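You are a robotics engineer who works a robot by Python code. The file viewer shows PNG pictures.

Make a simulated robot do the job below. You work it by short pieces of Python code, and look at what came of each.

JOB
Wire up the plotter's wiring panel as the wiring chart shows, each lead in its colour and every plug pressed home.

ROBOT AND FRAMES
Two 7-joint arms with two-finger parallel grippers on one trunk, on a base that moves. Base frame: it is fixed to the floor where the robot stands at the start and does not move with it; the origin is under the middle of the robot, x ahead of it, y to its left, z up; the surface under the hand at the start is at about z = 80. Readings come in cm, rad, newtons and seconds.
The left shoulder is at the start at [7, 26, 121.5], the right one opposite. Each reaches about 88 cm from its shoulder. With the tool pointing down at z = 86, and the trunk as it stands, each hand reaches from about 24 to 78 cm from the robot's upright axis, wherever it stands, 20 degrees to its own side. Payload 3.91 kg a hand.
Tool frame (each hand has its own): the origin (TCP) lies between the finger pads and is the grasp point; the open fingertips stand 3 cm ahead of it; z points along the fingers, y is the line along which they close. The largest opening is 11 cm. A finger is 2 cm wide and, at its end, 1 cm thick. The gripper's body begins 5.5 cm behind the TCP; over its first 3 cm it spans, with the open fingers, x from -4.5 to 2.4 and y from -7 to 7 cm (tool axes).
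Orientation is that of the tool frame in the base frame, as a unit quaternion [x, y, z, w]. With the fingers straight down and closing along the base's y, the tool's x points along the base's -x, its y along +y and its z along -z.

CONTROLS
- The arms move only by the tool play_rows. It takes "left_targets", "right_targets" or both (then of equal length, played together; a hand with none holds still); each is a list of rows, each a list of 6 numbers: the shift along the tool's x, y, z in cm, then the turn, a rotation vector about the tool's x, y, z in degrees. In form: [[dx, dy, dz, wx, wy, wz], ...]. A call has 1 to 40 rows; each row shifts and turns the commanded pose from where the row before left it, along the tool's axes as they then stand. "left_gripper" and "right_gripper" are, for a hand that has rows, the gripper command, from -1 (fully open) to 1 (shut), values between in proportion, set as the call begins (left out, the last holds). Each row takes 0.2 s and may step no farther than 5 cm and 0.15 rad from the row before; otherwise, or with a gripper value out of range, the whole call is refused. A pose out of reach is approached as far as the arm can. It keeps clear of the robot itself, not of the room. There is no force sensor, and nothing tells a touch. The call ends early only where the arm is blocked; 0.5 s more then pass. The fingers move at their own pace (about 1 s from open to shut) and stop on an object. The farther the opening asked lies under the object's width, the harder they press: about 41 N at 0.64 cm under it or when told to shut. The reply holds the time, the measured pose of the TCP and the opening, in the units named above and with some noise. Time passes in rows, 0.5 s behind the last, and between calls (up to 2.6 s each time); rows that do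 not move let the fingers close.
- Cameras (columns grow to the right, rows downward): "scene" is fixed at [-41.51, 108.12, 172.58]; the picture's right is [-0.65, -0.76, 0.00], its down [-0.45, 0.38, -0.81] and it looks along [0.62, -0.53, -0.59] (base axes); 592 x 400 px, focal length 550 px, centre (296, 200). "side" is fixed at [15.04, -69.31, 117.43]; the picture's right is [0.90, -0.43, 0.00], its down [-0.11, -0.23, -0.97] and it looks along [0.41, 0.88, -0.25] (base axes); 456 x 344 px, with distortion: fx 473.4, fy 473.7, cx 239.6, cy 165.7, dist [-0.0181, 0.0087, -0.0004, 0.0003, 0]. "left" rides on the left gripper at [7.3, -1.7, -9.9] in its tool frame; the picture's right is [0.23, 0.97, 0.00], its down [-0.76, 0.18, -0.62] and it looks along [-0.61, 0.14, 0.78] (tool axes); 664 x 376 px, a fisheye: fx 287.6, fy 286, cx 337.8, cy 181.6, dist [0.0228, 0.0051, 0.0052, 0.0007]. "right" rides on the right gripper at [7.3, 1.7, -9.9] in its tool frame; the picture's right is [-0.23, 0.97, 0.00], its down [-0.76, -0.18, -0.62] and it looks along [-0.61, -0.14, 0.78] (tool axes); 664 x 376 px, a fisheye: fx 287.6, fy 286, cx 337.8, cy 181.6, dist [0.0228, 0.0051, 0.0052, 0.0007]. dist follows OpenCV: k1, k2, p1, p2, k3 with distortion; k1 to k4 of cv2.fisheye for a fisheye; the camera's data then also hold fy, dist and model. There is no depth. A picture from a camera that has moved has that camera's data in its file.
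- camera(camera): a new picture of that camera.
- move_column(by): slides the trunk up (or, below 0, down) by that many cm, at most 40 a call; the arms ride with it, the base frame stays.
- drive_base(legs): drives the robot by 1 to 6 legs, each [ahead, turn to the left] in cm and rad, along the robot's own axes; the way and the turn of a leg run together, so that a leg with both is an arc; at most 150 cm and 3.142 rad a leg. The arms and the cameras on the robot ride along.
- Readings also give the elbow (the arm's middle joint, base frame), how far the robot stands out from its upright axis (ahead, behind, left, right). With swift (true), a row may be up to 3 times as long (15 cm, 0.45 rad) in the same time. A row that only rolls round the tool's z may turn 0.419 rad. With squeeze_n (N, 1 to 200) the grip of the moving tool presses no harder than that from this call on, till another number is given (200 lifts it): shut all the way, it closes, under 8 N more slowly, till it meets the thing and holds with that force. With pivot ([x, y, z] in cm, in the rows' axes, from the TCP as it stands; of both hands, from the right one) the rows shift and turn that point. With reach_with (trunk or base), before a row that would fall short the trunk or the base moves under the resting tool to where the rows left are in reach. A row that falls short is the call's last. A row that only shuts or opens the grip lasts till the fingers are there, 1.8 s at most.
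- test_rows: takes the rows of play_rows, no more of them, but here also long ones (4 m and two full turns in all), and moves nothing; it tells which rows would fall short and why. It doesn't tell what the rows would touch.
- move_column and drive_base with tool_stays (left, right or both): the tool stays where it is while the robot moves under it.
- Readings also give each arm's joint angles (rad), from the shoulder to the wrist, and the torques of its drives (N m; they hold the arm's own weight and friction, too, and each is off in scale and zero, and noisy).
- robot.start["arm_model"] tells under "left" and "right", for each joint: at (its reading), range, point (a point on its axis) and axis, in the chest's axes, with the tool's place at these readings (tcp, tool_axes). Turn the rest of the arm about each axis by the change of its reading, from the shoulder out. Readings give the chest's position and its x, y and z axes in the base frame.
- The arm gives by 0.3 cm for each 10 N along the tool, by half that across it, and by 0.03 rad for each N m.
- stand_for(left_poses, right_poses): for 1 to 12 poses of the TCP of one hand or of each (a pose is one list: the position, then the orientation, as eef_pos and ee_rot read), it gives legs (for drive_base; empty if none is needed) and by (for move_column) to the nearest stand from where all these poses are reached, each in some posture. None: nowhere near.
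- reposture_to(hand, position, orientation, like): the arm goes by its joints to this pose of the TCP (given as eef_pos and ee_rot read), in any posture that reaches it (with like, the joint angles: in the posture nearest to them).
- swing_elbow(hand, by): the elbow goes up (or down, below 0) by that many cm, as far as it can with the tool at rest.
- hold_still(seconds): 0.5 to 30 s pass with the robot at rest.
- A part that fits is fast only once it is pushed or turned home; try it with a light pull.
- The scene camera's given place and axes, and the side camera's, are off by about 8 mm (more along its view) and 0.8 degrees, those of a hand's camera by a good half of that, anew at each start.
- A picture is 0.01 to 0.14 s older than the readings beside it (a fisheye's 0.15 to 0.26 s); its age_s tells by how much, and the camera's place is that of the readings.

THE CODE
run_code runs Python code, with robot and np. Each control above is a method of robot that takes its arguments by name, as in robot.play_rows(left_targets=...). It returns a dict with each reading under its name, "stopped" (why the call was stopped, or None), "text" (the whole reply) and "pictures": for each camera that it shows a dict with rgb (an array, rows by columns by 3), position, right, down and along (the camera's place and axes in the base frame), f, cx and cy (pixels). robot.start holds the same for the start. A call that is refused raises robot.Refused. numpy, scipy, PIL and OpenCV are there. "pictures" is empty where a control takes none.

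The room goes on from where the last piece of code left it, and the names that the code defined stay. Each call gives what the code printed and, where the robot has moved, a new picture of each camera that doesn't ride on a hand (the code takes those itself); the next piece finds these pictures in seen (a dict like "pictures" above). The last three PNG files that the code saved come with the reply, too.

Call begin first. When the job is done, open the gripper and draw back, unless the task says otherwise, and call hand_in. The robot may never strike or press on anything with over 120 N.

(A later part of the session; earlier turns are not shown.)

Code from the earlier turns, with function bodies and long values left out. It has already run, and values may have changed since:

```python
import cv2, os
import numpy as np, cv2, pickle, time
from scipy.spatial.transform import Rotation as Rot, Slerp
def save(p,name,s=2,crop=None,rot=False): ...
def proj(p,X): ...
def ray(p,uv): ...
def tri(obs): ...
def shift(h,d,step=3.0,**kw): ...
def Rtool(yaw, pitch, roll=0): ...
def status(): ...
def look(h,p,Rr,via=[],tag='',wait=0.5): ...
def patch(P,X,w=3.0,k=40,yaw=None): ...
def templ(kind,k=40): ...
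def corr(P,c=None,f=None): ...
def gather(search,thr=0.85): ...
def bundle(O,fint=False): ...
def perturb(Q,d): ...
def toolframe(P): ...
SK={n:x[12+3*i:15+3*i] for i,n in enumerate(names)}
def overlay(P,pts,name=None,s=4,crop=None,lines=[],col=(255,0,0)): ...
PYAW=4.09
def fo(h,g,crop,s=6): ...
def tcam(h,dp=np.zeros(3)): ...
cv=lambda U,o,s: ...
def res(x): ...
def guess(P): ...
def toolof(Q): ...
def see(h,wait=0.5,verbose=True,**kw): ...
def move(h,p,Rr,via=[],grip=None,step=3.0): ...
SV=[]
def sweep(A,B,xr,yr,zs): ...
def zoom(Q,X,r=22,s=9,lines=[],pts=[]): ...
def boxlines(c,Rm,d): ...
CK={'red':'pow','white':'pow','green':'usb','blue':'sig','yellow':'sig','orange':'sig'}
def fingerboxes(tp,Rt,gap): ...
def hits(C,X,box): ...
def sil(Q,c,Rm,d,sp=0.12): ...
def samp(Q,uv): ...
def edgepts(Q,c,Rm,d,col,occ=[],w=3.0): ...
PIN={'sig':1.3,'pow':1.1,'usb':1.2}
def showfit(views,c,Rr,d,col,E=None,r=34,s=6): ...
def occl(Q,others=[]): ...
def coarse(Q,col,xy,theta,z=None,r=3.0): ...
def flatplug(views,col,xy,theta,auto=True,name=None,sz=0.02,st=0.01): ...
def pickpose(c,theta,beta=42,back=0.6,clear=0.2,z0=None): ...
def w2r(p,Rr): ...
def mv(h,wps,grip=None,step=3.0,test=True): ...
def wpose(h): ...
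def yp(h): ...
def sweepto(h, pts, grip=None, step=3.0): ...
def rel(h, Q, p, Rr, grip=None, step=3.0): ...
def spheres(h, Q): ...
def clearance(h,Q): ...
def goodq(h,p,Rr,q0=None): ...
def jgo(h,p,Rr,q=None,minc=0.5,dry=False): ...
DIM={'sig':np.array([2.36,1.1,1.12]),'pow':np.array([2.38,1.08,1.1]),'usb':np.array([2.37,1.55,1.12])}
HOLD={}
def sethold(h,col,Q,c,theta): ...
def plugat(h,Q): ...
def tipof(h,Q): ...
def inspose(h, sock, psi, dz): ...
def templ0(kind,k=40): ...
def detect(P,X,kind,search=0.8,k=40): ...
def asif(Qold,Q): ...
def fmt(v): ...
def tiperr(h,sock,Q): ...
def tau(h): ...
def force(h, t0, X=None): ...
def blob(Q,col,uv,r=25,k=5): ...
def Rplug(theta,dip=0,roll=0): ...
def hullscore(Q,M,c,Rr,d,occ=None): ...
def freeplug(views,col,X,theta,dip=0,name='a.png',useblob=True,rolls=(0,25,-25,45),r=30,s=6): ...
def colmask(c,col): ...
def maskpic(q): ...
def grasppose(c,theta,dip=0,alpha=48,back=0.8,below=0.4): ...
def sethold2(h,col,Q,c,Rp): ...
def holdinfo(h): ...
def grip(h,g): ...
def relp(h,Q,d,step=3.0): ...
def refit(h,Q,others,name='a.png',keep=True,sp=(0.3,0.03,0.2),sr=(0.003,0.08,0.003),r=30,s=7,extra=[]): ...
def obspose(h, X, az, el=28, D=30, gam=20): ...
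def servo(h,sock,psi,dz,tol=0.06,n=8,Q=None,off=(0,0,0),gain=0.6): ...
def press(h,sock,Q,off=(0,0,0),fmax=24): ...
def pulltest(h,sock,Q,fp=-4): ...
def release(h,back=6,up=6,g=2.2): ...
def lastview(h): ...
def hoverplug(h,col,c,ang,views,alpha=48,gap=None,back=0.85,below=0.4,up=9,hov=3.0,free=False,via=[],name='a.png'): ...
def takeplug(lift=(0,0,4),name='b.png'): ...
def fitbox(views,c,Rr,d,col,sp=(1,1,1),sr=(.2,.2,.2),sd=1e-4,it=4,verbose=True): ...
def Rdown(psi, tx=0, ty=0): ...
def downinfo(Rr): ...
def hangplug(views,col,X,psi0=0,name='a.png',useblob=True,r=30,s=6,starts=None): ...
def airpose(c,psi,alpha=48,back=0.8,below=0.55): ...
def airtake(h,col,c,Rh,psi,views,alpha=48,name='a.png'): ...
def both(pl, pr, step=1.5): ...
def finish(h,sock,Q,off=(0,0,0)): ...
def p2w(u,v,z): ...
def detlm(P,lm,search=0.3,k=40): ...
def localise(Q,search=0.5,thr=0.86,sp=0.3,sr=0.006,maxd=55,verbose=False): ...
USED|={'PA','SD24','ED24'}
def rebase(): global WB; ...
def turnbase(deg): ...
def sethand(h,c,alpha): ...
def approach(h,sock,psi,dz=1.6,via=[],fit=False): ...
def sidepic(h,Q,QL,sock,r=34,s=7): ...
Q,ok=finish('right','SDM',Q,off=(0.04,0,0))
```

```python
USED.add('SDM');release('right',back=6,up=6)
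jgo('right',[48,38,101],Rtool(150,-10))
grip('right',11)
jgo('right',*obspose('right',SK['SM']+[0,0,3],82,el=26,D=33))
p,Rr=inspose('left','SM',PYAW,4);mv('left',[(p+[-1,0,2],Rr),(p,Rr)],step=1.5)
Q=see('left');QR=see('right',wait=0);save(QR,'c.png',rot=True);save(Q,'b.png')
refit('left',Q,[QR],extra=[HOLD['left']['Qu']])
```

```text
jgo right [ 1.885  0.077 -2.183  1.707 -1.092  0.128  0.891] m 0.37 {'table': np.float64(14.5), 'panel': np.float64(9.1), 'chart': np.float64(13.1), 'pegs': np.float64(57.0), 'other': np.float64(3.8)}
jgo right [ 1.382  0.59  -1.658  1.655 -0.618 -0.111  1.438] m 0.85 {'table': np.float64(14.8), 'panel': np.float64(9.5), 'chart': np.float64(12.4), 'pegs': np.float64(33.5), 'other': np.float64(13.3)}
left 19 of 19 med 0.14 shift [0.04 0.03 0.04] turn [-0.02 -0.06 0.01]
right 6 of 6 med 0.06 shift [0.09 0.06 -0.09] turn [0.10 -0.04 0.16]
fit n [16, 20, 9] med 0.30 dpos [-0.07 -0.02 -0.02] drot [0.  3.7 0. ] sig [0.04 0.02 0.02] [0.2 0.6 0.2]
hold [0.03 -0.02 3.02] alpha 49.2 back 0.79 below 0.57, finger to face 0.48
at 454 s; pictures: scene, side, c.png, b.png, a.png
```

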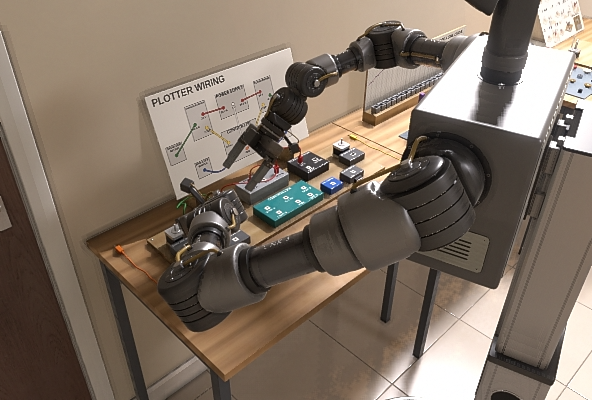

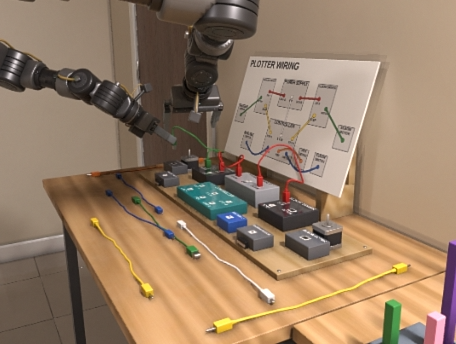

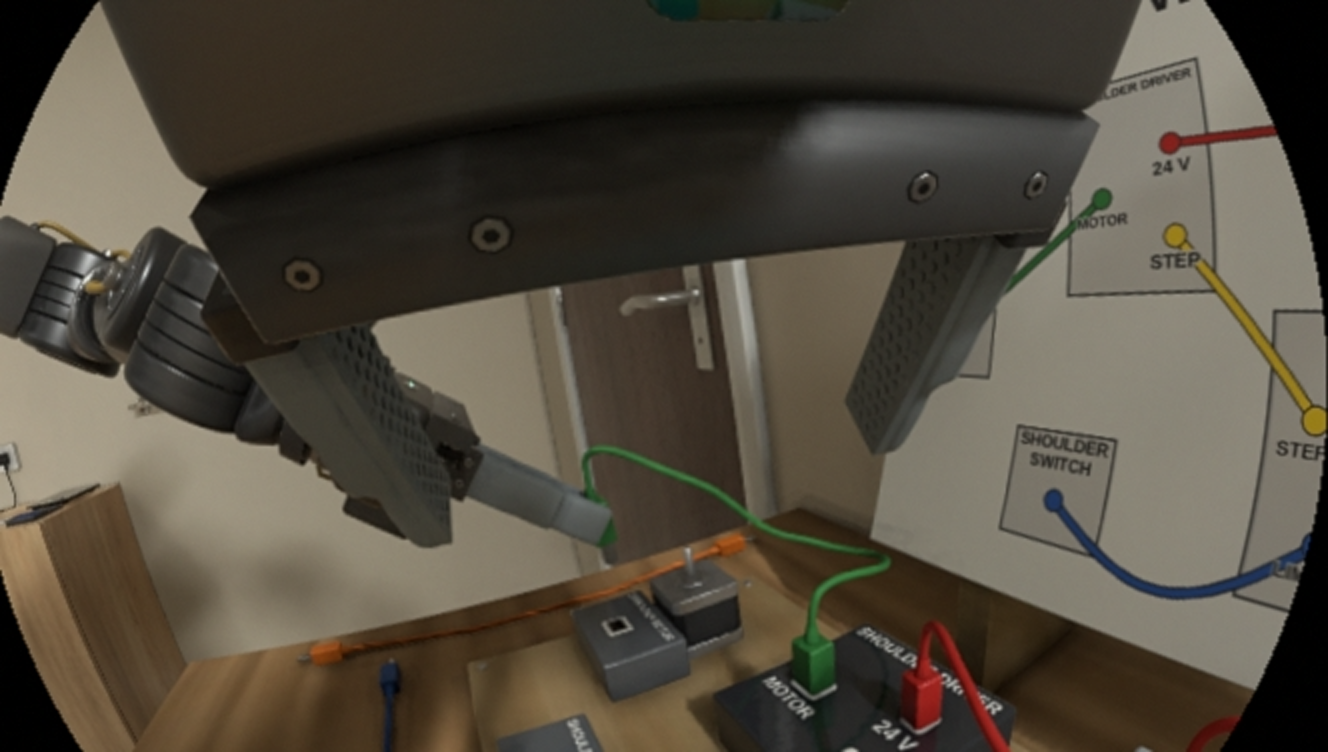

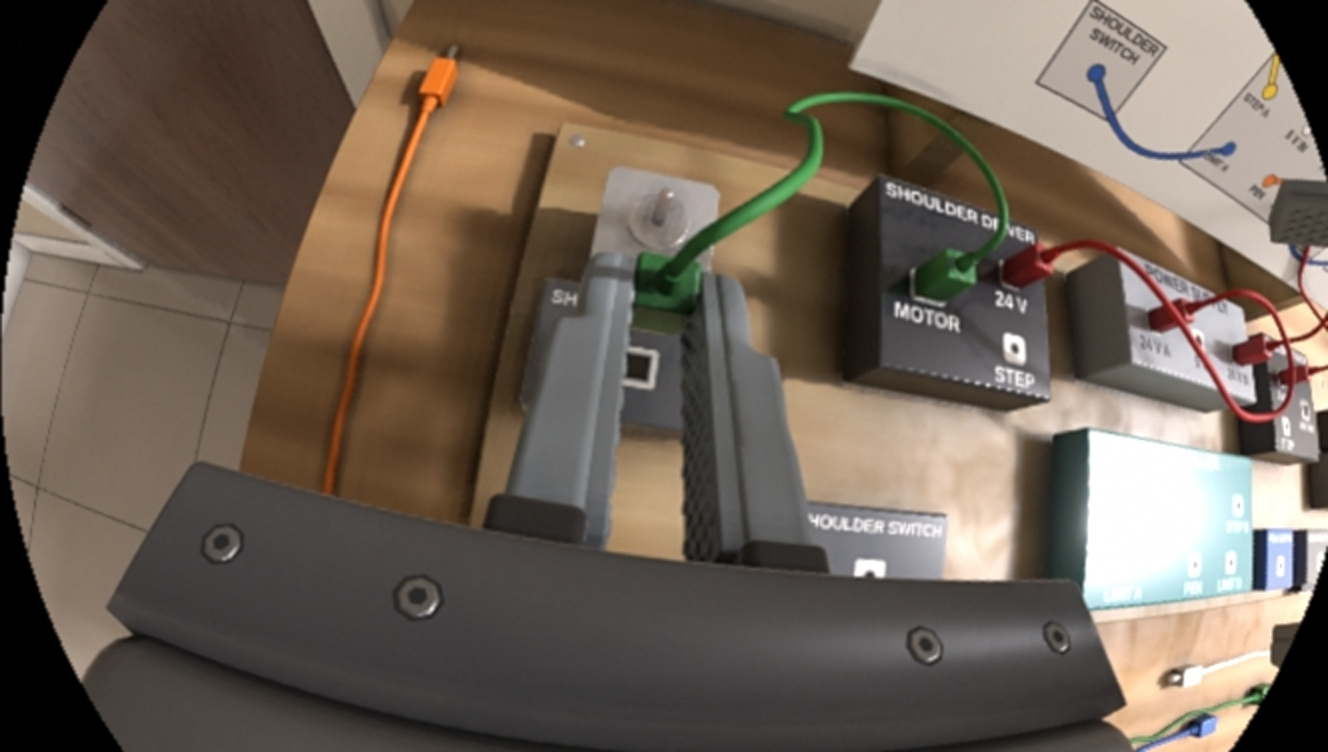

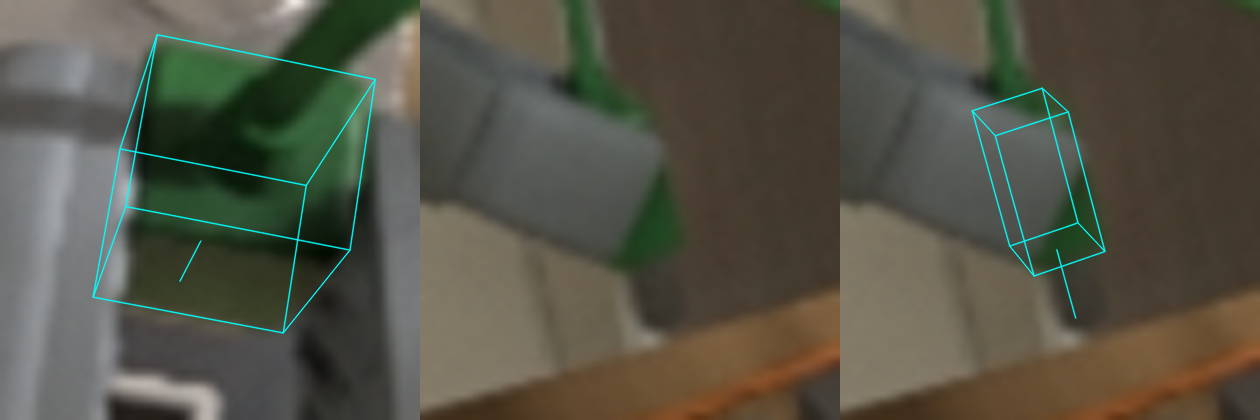

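```python
Q=approach('left','SM',PYAW);os.replace('a.png','b.png')
Q,ok=finish('left','SM',Q)
```

```text
left 20 of 20 med 0.17 shift [0.07 -0.03 -0.00] turn [0.02 -0.06 -0.09]
 servo [0.01 0.07 -1.25] 0.3 deg 20
 servo [-0.02 -0.18 -0.08] 0.3 deg 19
 servo [0.03 -0.10 0.05] 0.3 deg 21
 servo [0.10 0.02 0.04] 0.3 deg 21
 servo [0.08 0.02 -0.04] 0.3 deg 18
 servo [0.08 0.02 -0.03] 0.3 deg 20
 servo [0.06 0.01 -0.00] 0.3 deg 20
 servo [0.05 0.01 0.02] 0.3 deg 21
right 5 of 5 med 0.03 shift [0.10 0.03 -0.04] turn [0.10 0.04 0.17]
 press [0.04 -0.04 0.17] F [ 0.2 -0.6  0.1] 1.36 21
 press [-0.02 -0.08 -0.14] F [-2.8  0.3  1.7] 1.36 22
 press [-0.03 -0.04 -0.29] F [-0.5 -0.5  3.5] 1.36 23
 press [-0.02 -0.02 -0.61] F [-0.4 -0.2  4.1] 1.36 23
 press [-0.02 -0.02 -0.69] F [-2.8 -0.   7.8] 1.36 24
 press [-0.02 -0.02 -0.79] F [-3.7  0.4 11.4] 1.36 24
 press [-0.01 -0.03 -1.03] F [-4.1  0.6 12.4] 1.36 24
 press [-0.00 -0.04 -1.28] F [-1.8  1.5 15.2] 1.36 23
 press [0.00 -0.04 -1.29] F [-3.5  0.4 20.7] 1.36 23
right 5 of 5 med 0.08 shift [0.04 0.10 0.02] turn [0.22 0.11 0.17]
 pull [-0.00 -0.04 -1.29] F [-3.2 -0.7 12.2]
 pull [-0.01 -0.04 -1.28] F [ 1.9 -0.5  1.3]
 pull [-0.01 -0.04 -1.28] F [ 4.1 -1.  -3.7]
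 pull [-0.02 -0.04 -1.28] F [ 5.1 -1.1 -6.1]
HOME
at 475 s; pictures: scene, side, b.png, a.png
```

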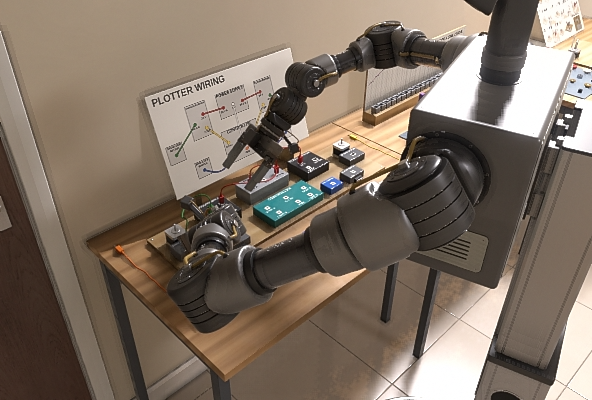

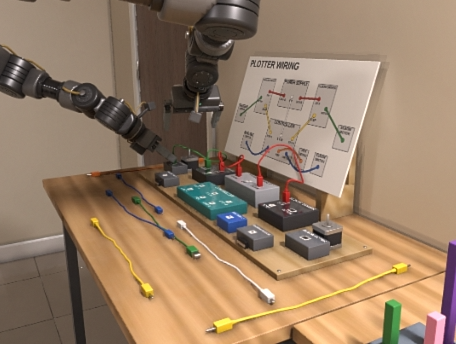

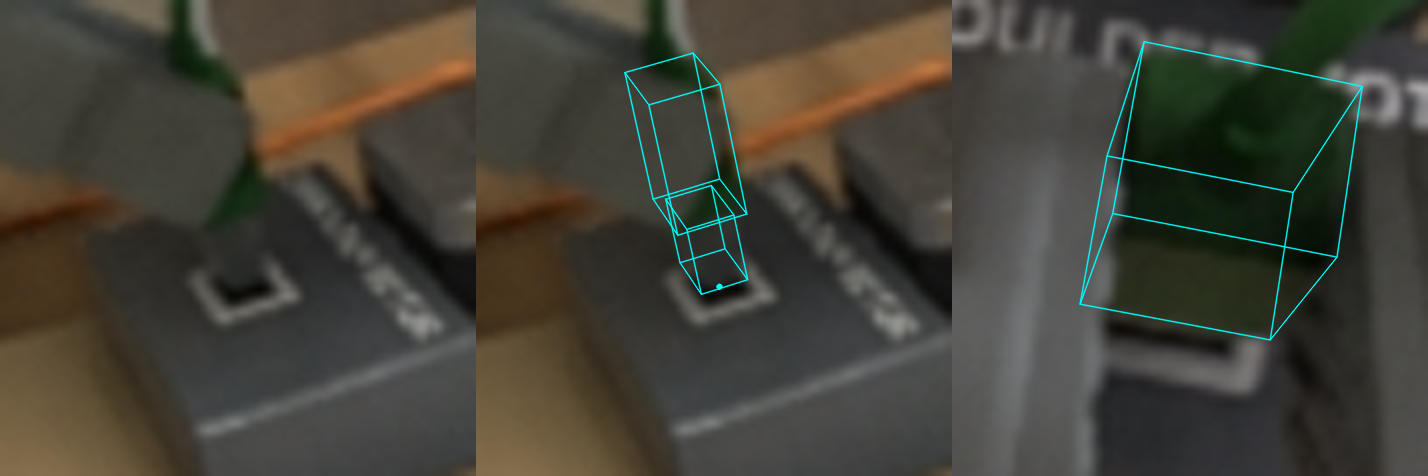

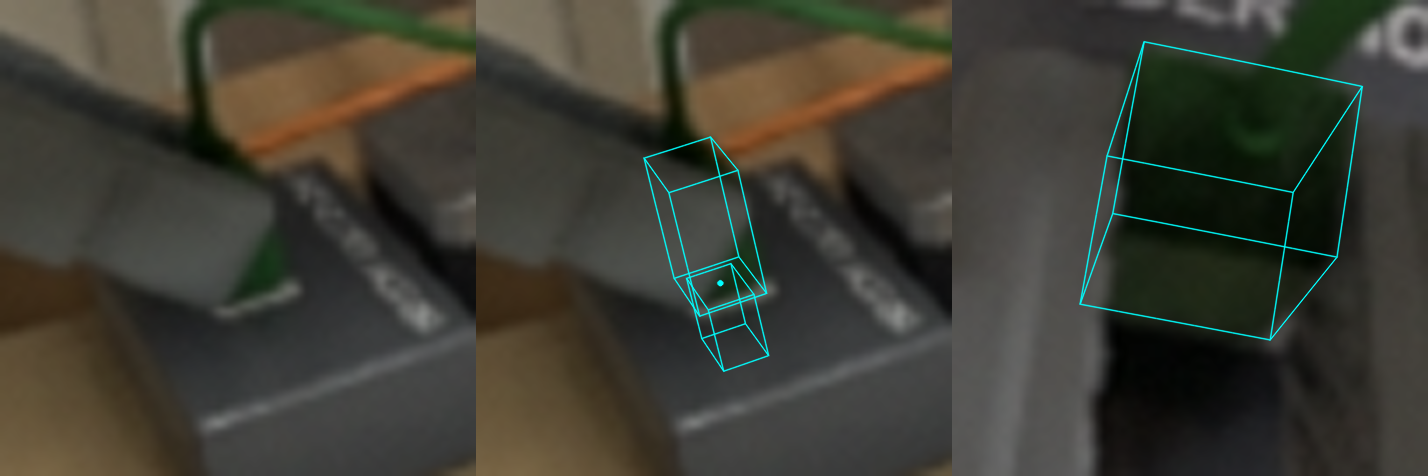

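```python
USED.add('SM');release('left',back=6,up=8)
grip('left',11)
jgo('right',[47,24,106],Rtool(170,-10))
jgo('left',[45,56,106],Rtool(205,-15))
QL=see('left');save(QL,'a.png')
turnbase(-20);status()
jgo('right',[45,-12,106],Rtool(160,-15))
jgo('left',[44,11,96],Rtool(215,0))
Qt=see('left');save(Qt,'c.png')
c,th=flatplug([Qt],'green',(41.8,7),-86,name='b.png')
```

```text
jgo right [ 2.027  0.478 -2.199  2.15  -1.11  -0.022  0.536] m 0.36 {'table': np.float64(16.2), 'panel': np.float64(10.8), 'chart': np.float64(12.5), 'pegs': np.float64(34.1), 'other': np.float64(10.7)}
jgo left [ 1.936  0.081 -2.12   1.686 -1.043  0.044  0.093] m 0.42 {'table': np.float64(16.0), 'panel': np.float64(10.6), 'chart': np.float64(18.5), 'pegs': np.float64(71.6), 'other': np.float64(10.7)}
left 11 of 11 med 0.11 shift [0.02 0.00 0.06] turn [-0.05 0.17 -0.12]
[-5.82, 29.72, -0.34]
left 30 of 30 med 0.04 shift [-0.18 -0.04 0.14] turn [0.02 -0.02 -0.01]
right 19 of 19 med 0.07 shift [-0.09 -0.01 0.13] turn [-0.03 0.12 0.05]
left 30 of 30 med 0.05 shift [-0.02 0.02 0.14] turn [-0.04 -0.01 -0.08]
right 19 of 19 med 0.07 shift [0.06 0.06 0.15] turn [-0.04 0.13 0.04]
WB [ 0.     0.    -0.003] [-0.096  0.041 -0.   ]
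left [ 50.17  17.39 105.89] z [ 0.25  -0.064 -0.966] x [ 0.934 -0.246  0.258] gap 10.99 q [1.913, 0.089, -2.082, 1.674, -1.082, 0.033, 0.077] elb [44.14, 40.49, 141.75]
right [ 31.17  -8.51 105.98] z [ 0.114 -0.132 -0.985] x [ 0.633 -0.754  0.175] gap 10.99 q [2.03, 0.478, -2.204, 2.152, -1.105, -0.023, 0.541] elb [17.61, -21.89, 144.22]
t 488.0 chest [-5.55, 29.55, 130.3] base [-5.83, 29.72, -0.34]
jgo right [ 1.898  0.434 -2.123  1.628 -1.047  0.03  -0.375] m 0.42 {'table': np.float64(22.2), 'panel': np.float64(18.4), 'chart': np.float64(31.3), 'pegs': np.float64(19.2), 'other': np.float64(13.2)}
jgo left [ 1.671 -0.126 -2.082  1.328 -1.081  0.218  0.86 ] m 0.28 {'table': np.float64(12.3), 'panel': np.float64(8.5), 'chart': np.float64(21.9), 'pegs': np.float64(33.6), 'other': np.float64(9.5)}
left 3 of 3 med 0.05 shift [-0.02 0.03 -0.03] turn [0.04 -0.12 -0.03]
fit n [60] med 0.29 dpos [0.12 -0.06 0.00] drot [ 0.3 -0.   3.6] sig [0.02 0.01 0.02] [0.6 0.6 1.1]
plug [41.781  7.321 80.724] theta -85.4 rise 0.0
at 492 s; pictures: scene, side, a.png, c.png, b.png
```

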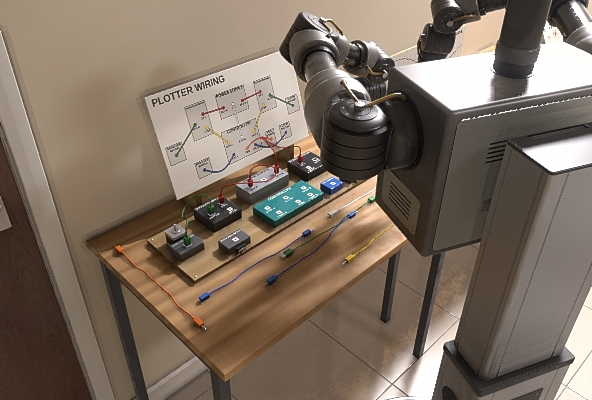

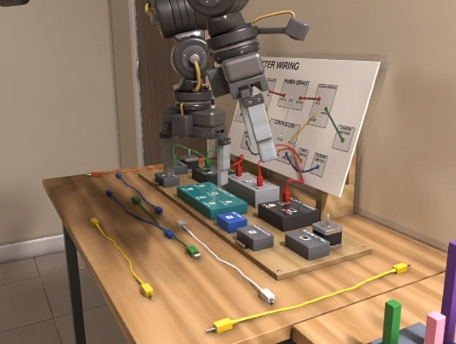

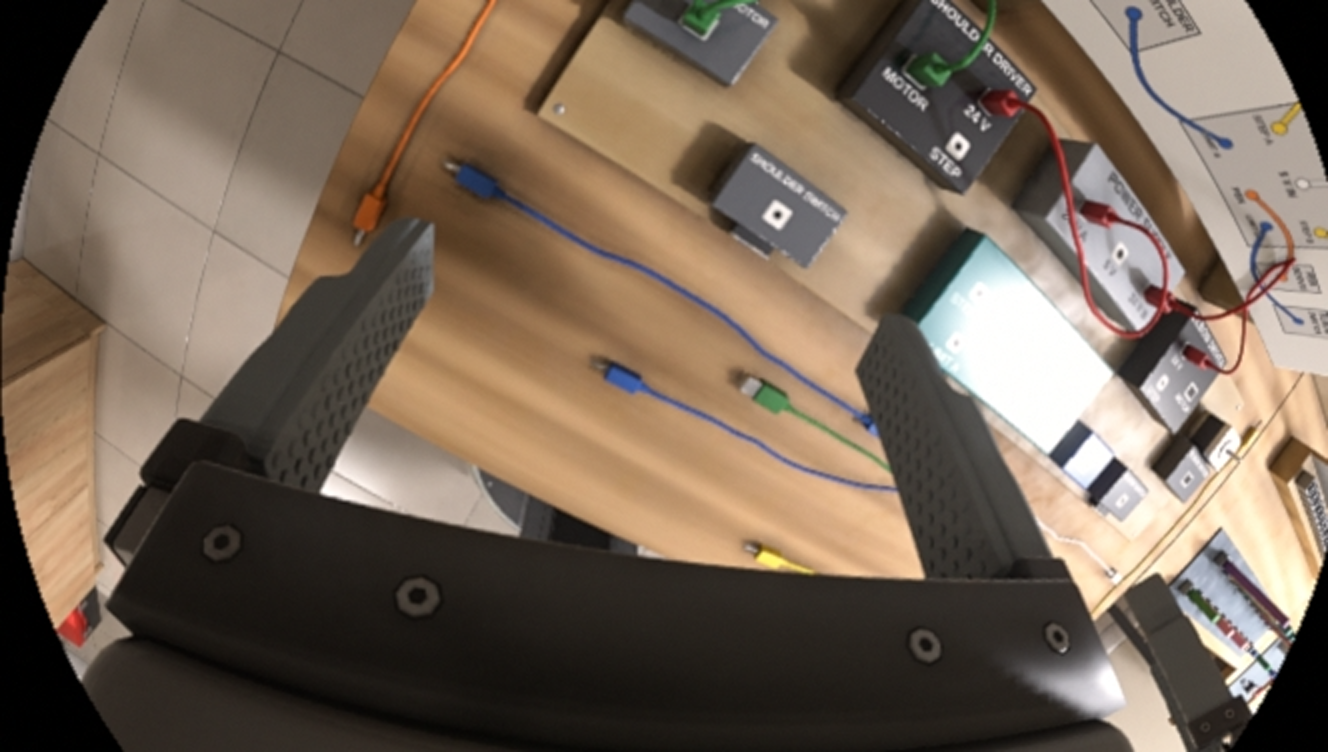

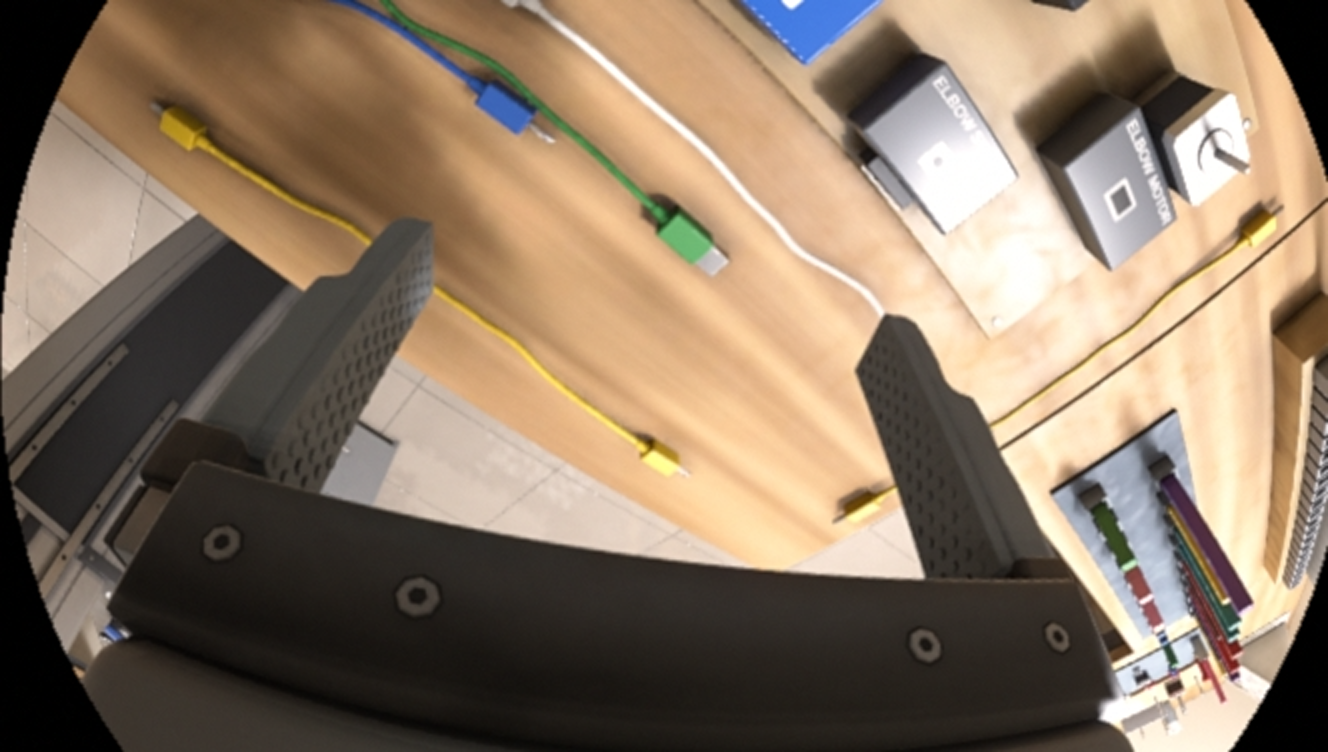

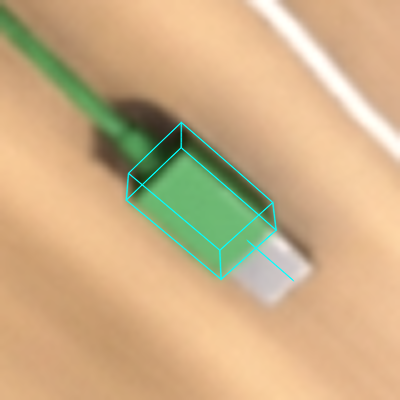

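```python
Q=hoverplug('left','green',c,(th+360,0,0),[Qt,SV[0]],gap=2.7,back=0.95)
Qu=takeplug()
sweepto('left',[([42,15,93],262,35)],step=1.5)
Q=see('left');save(Q,'c.png',rot=True)
```

```text
jgo left [ 1.152  0.352 -1.626  1.714 -0.616 -0.429  1.413] m 0.75 {'table': np.float64(8.1), 'panel': np.float64(7.9), 'chart': np.float64(23.7), 'pegs': np.float64(33.7), 'other': np.float64(9.5)}
left 1 of 1 med 0.00 shift [0.01 -0.01 0.04] turn [-0.01 -0.01 -0.00]
fit n [44, 61, 62] med 0.46 dpos [0.01 0.00 0.02] drot [-0.5 -0.1  1.3] sig [0.02 0.01 0.01] [0.5 0.5 0.6]
plug [41.78 7.31 80.74] [275.9  -0.1  -0.5]
at grasp [0.02 -0.02 0.06]
gap 1.39
hold [0.08 0.00 3.30] alpha 48.0 back 0.93 below 0.34, finger to face 0.64
gap 1.39
left 13 of 14 med 0.14 shift [0.17 -0.05 -0.02] turn [-0.15 -0.01 0.00]
at 504 s; pictures: scene, side, a.png, b.png, c.png
```

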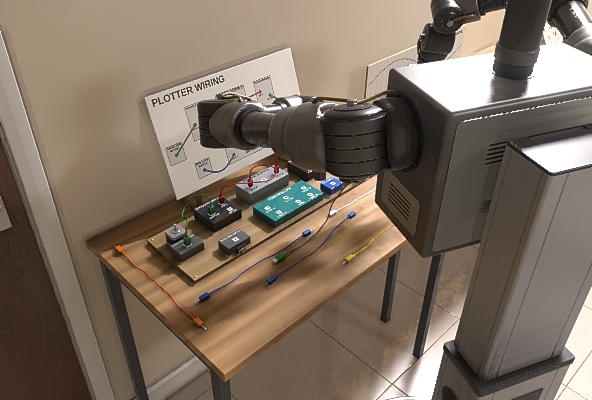

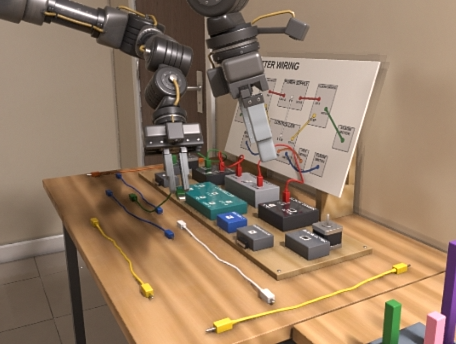

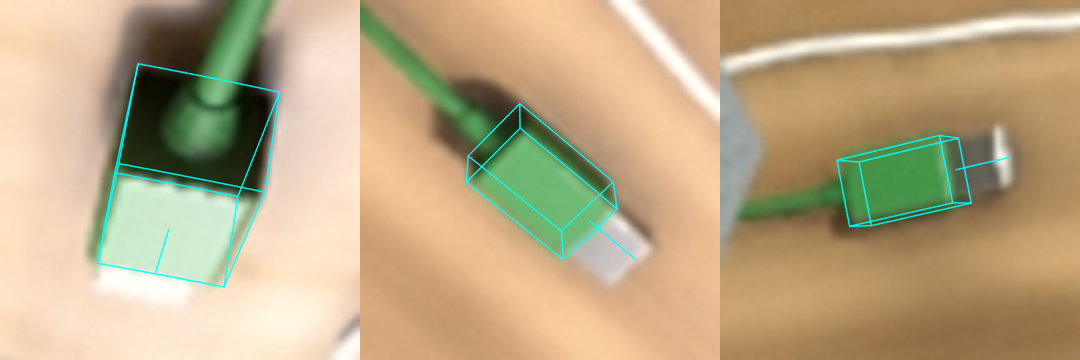

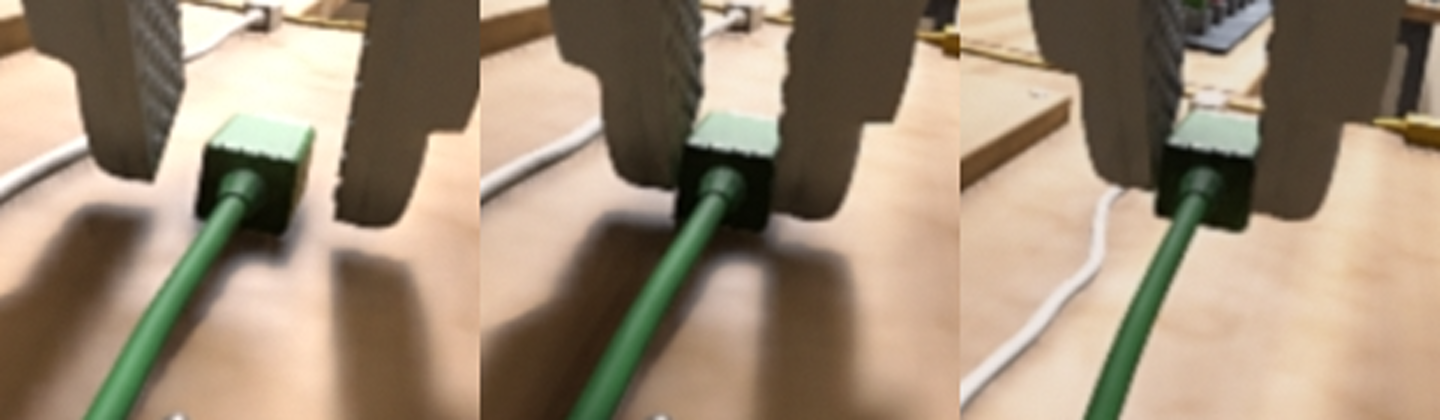

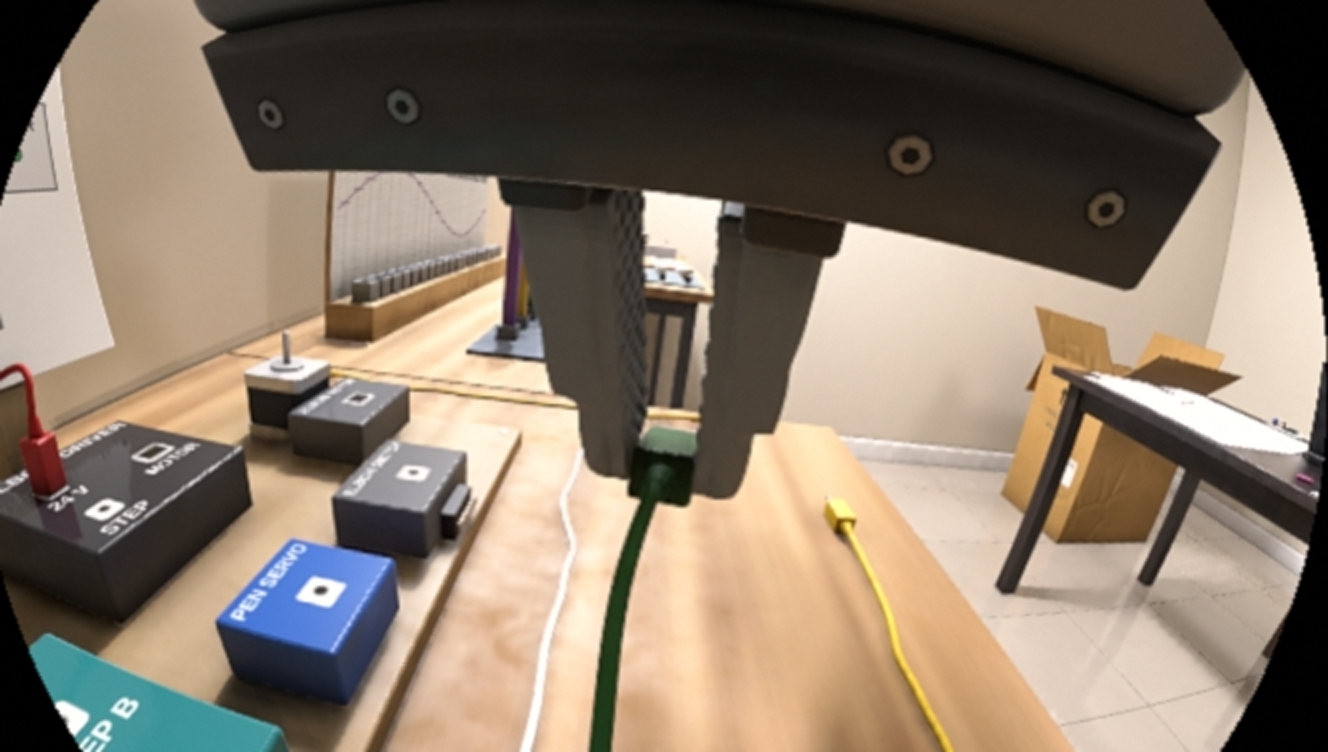

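```python
lib = r'''
def findhang(ht,col,psi,az,k=(0,0)):
    # ht: the hand that is to take the hanging plug
    hh='left' if ht=='right' else 'right';QH=see(hh,wait=2.5);c,Rr=plugat(hh,QH)
    y=yp(hh)[1];d=-np.array([np.cos(np.radians(y)),np.sin(np.radians(y)),0]);X=c+5.3*d+[k[0],k[1],-26.2]
    grip(ht,11);jgo(ht,*obspose(ht,X,az,el=15,D=28,gam=22))
    Q1=see(ht,wait=1.5);QH=see(hh,wait=0);save(Q1,'c.png',rot=True);save(QH,'b.png')
    u1=blob(Q1,col,proj(Q1,X),r=34);r_=ray(Q1,u1);X=Q1['position']+r_*((X-Q1['position'])@r_)
    grip(ht,3.4 if col=='green' else 3.2);dd=np.array([np.cos(np.radians(psi)),np.sin(np.radians(psi)),0])
    jgo(ht,X-8*dd+[0,0,2.5],Rtool(180+psi,-48),minc=0)
    Q2=see(ht,wait=1.5);save(Q2,'b.png')
    X,e=tri([(Q1,u1),(Q2,blob(Q2,col,proj(Q2,X),r=50))]);print(X,e)
    c,Rh=hangplug([Q2,Q1],col,X,psi,useblob=False,r=30,s=7);return c,Rh,Q1
'''
open('lib29.py','w').write(lib); exec(lib)
sweepto('left',[([42,24,104],240,18),([43,27,114],210,-5),([48,21,121],186,-22),([50,12,121],182,-25)],step=1.7);status()
c,Rh,Q1=findhang('right','green',12,75)
```

```text
left [ 50.26  11.91 121.04] z [ 0.422  0.017 -0.907] x [0.906 0.029 0.422] gap 1.39 q [2.208, -0.127, -2.058, 1.485, -1.232, 0.271, 0.347] elb [36.08, 34.33, 151.32]
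right [ 45.02 -12.13 105.94] z [ 0.244 -0.089 -0.966] x [ 0.908 -0.328  0.26 ] gap 10.99 q [1.88, 0.445, -2.086, 1.625, -1.079, 0.012, -0.389] elb [19.85, -21.45, 139.78]
t 510.6 chest [-5.52, 29.65, 130.29] base [-5.82, 29.72, -0.34]
left 34 of 35 med 0.09 shift [0.15 -0.01 -0.03] turn [0.01 -0.07 0.04]
jgo right [ 1.429  0.283 -1.891  0.751 -0.598  0.943  0.805] m 0.67 {'table': np.float64(16.1), 'panel': np.float64(10.7), 'chart': np.float64(20.6), 'pegs': np.float64(12.7), 'other': np.float64(10.4)}
right 24 of 24 med 0.11 shift [0.08 0.04 0.02] turn [0.10 0.04 0.08]
left 36 of 36 med 0.08 shift [0.13 -0.03 -0.04] turn [0.03 -0.10 0.04]
jgo right [ 1.081  0.36  -1.518  1.773 -0.576 -0.928 -1.39 ] m 0.74 {'table': np.float64(6.7), 'panel': np.float64(1.3), 'chart': np.float64(15.8), 'pegs': np.float64(12.8), 'other': np.float64(10.0)}
right 41 of 41 med 0.09 shift [0.10 -0.05 0.04] turn [0.10 -0.04 0.04]
[56.251 13.647 91.571] [array([-0.5,  0.5]), array([0.1, 1.2])]
fit n [59, 59] med 0.27 dpos [0.05 -0.04 0.00] drot [0.5 2.1 2.7] sig [0.02 0.01 0.02] [1.2 1.3 0.6]
plug [56.18 13.64 91.52] psi,lean [31.4 -1.5 -4. ] coarse [32. -4. -7.]
at 523 s; pictures: scene, side, c.png, b.png, a.png
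```

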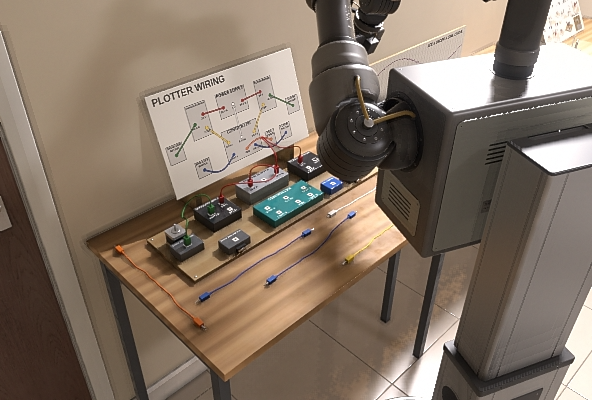

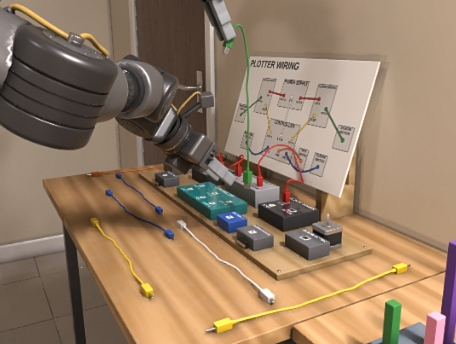

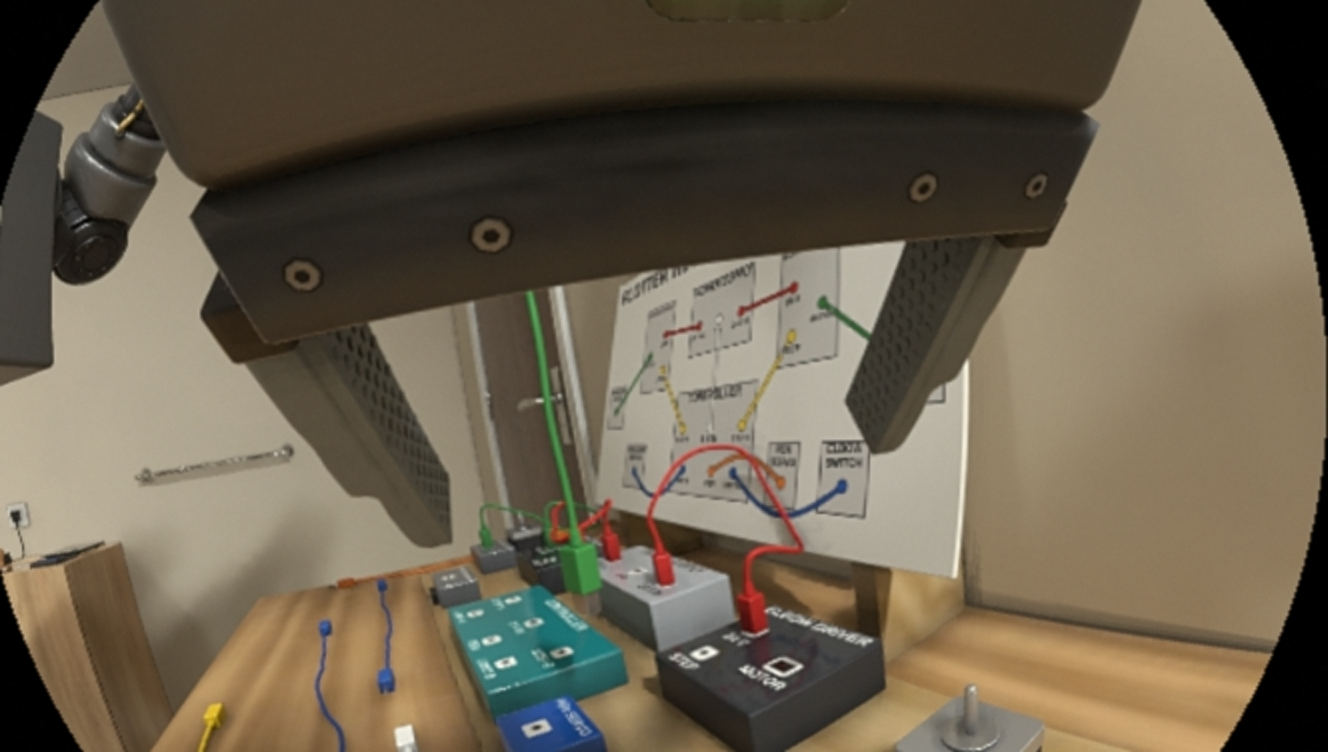

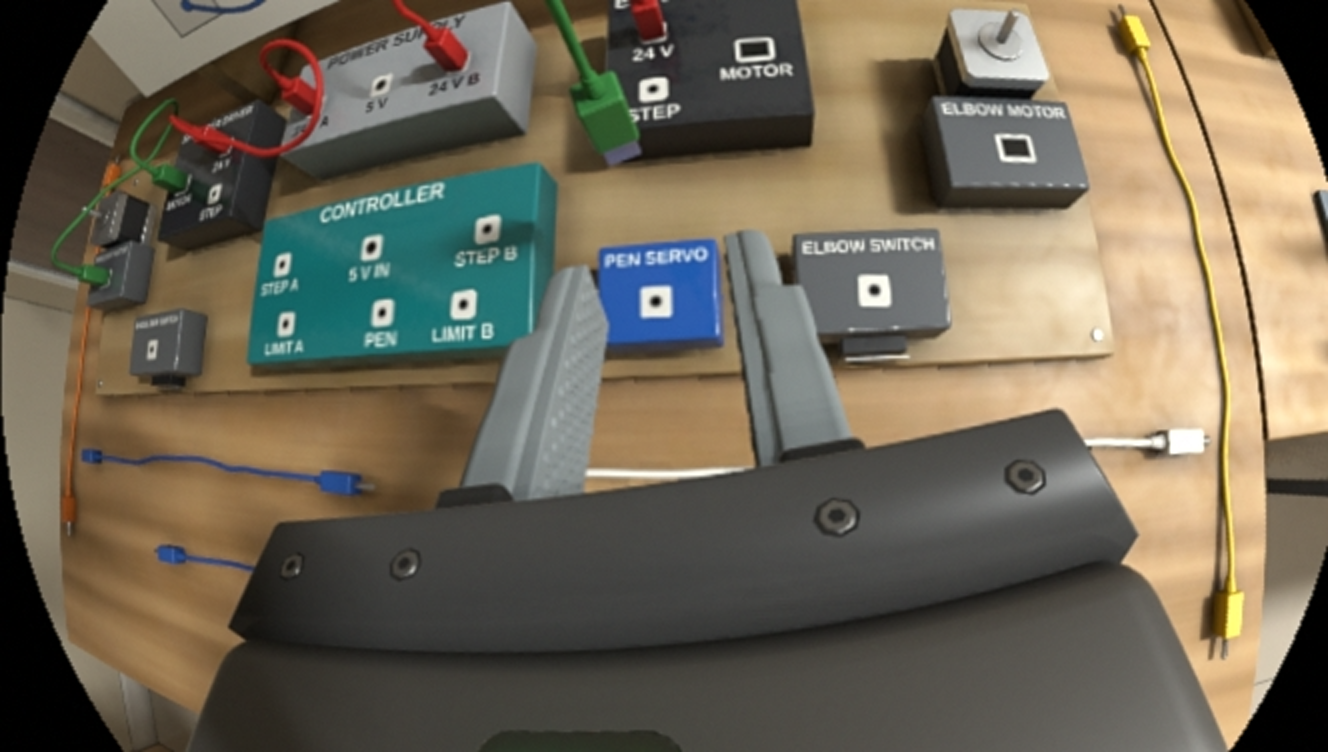

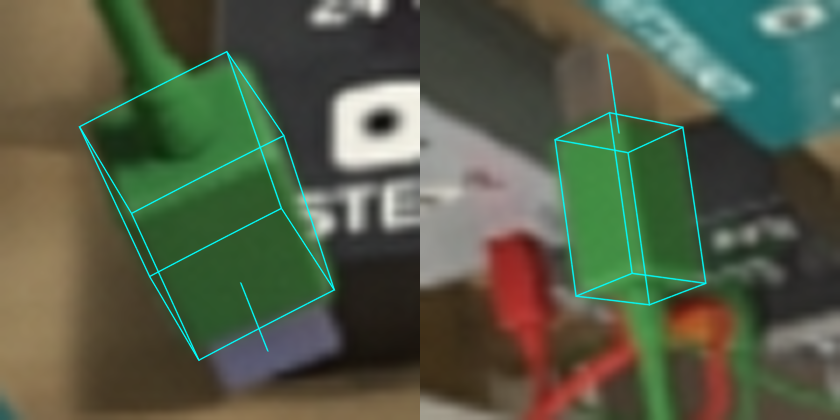

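```python
Qg=airtake('right','green',c,Rh,28,[Q1],name='c.png')
both([([52,13,121],182,-28),([55,14,113],182,-38),([58,12,98],184,-48)],[([54,7,99],200,-45),([55,-2,100],196,-45),([56,-7,98],196,-45)])
Q=see('left');QR=see('right',wait=0);save(Q,'b.png');status()
refit('left',Q,[QR],extra=[HOLD['left']['Qu']])
```

```text
right 39 of 39 med 0.08 shift [0.17 -0.07 0.00] turn [0.15 0.02 0.05]
fit n [44] med 0.14 dpos [-0.02 0.01 0.02] drot [ 8.8 -1.1  2. ] sig [0.06 0.01 0.03] [1.6 0.8 0.7]
plug [56.17 13.62 91.54] [22.6 -3.  -1.6]
at grasp [-0.03 -0.05 -0.05]
gap 1.36
hold [0.10 -0.01 3.02] alpha 51.0 back 0.76 below 0.50, finger to face 0.41
left 25 of 25 med 0.08 shift [0.12 0.02 0.03] turn [0.04 -0.02 0.04]
right 29 of 29 med 0.08 shift [0.19 -0.01 0.04] turn [0.16 -0.05 0.02]
left [58.12 11.87 98.32] z [ 0.738  0.05  -0.673] x [0.671 0.048 0.739] gap 1.37 q [1.632, -0.236, -2.234, 1.206, -1.236, -0.501, 0.386] elb [40.29, 29.3, 130.45]
right [56.1  -6.94 98.05] z [ 0.677  0.195 -0.71 ] x [0.681 0.202 0.704] gap 1.36 q [1.251, 0.534, -1.461, 1.407, -0.651, -0.342, -1.607] elb [17.58, -23.58, 119.83]
t 534.7 chest [-5.52, 29.58, 130.14] base [-5.82, 29.72, -0.34]
fit n [17, 21, 5] med 0.22 dpos [0.12 0.00 -0.07] drot [-0.  -1.8  0. ] sig [0.03 0.02 0.01] [0.2 0.7 0.2]
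hold [0.04 0.00 3.43] alpha 49.8 back 1.05 below 0.24, finger to face 0.73
at 535 s; pictures: scene, side, c.png, b.png, a.png
```

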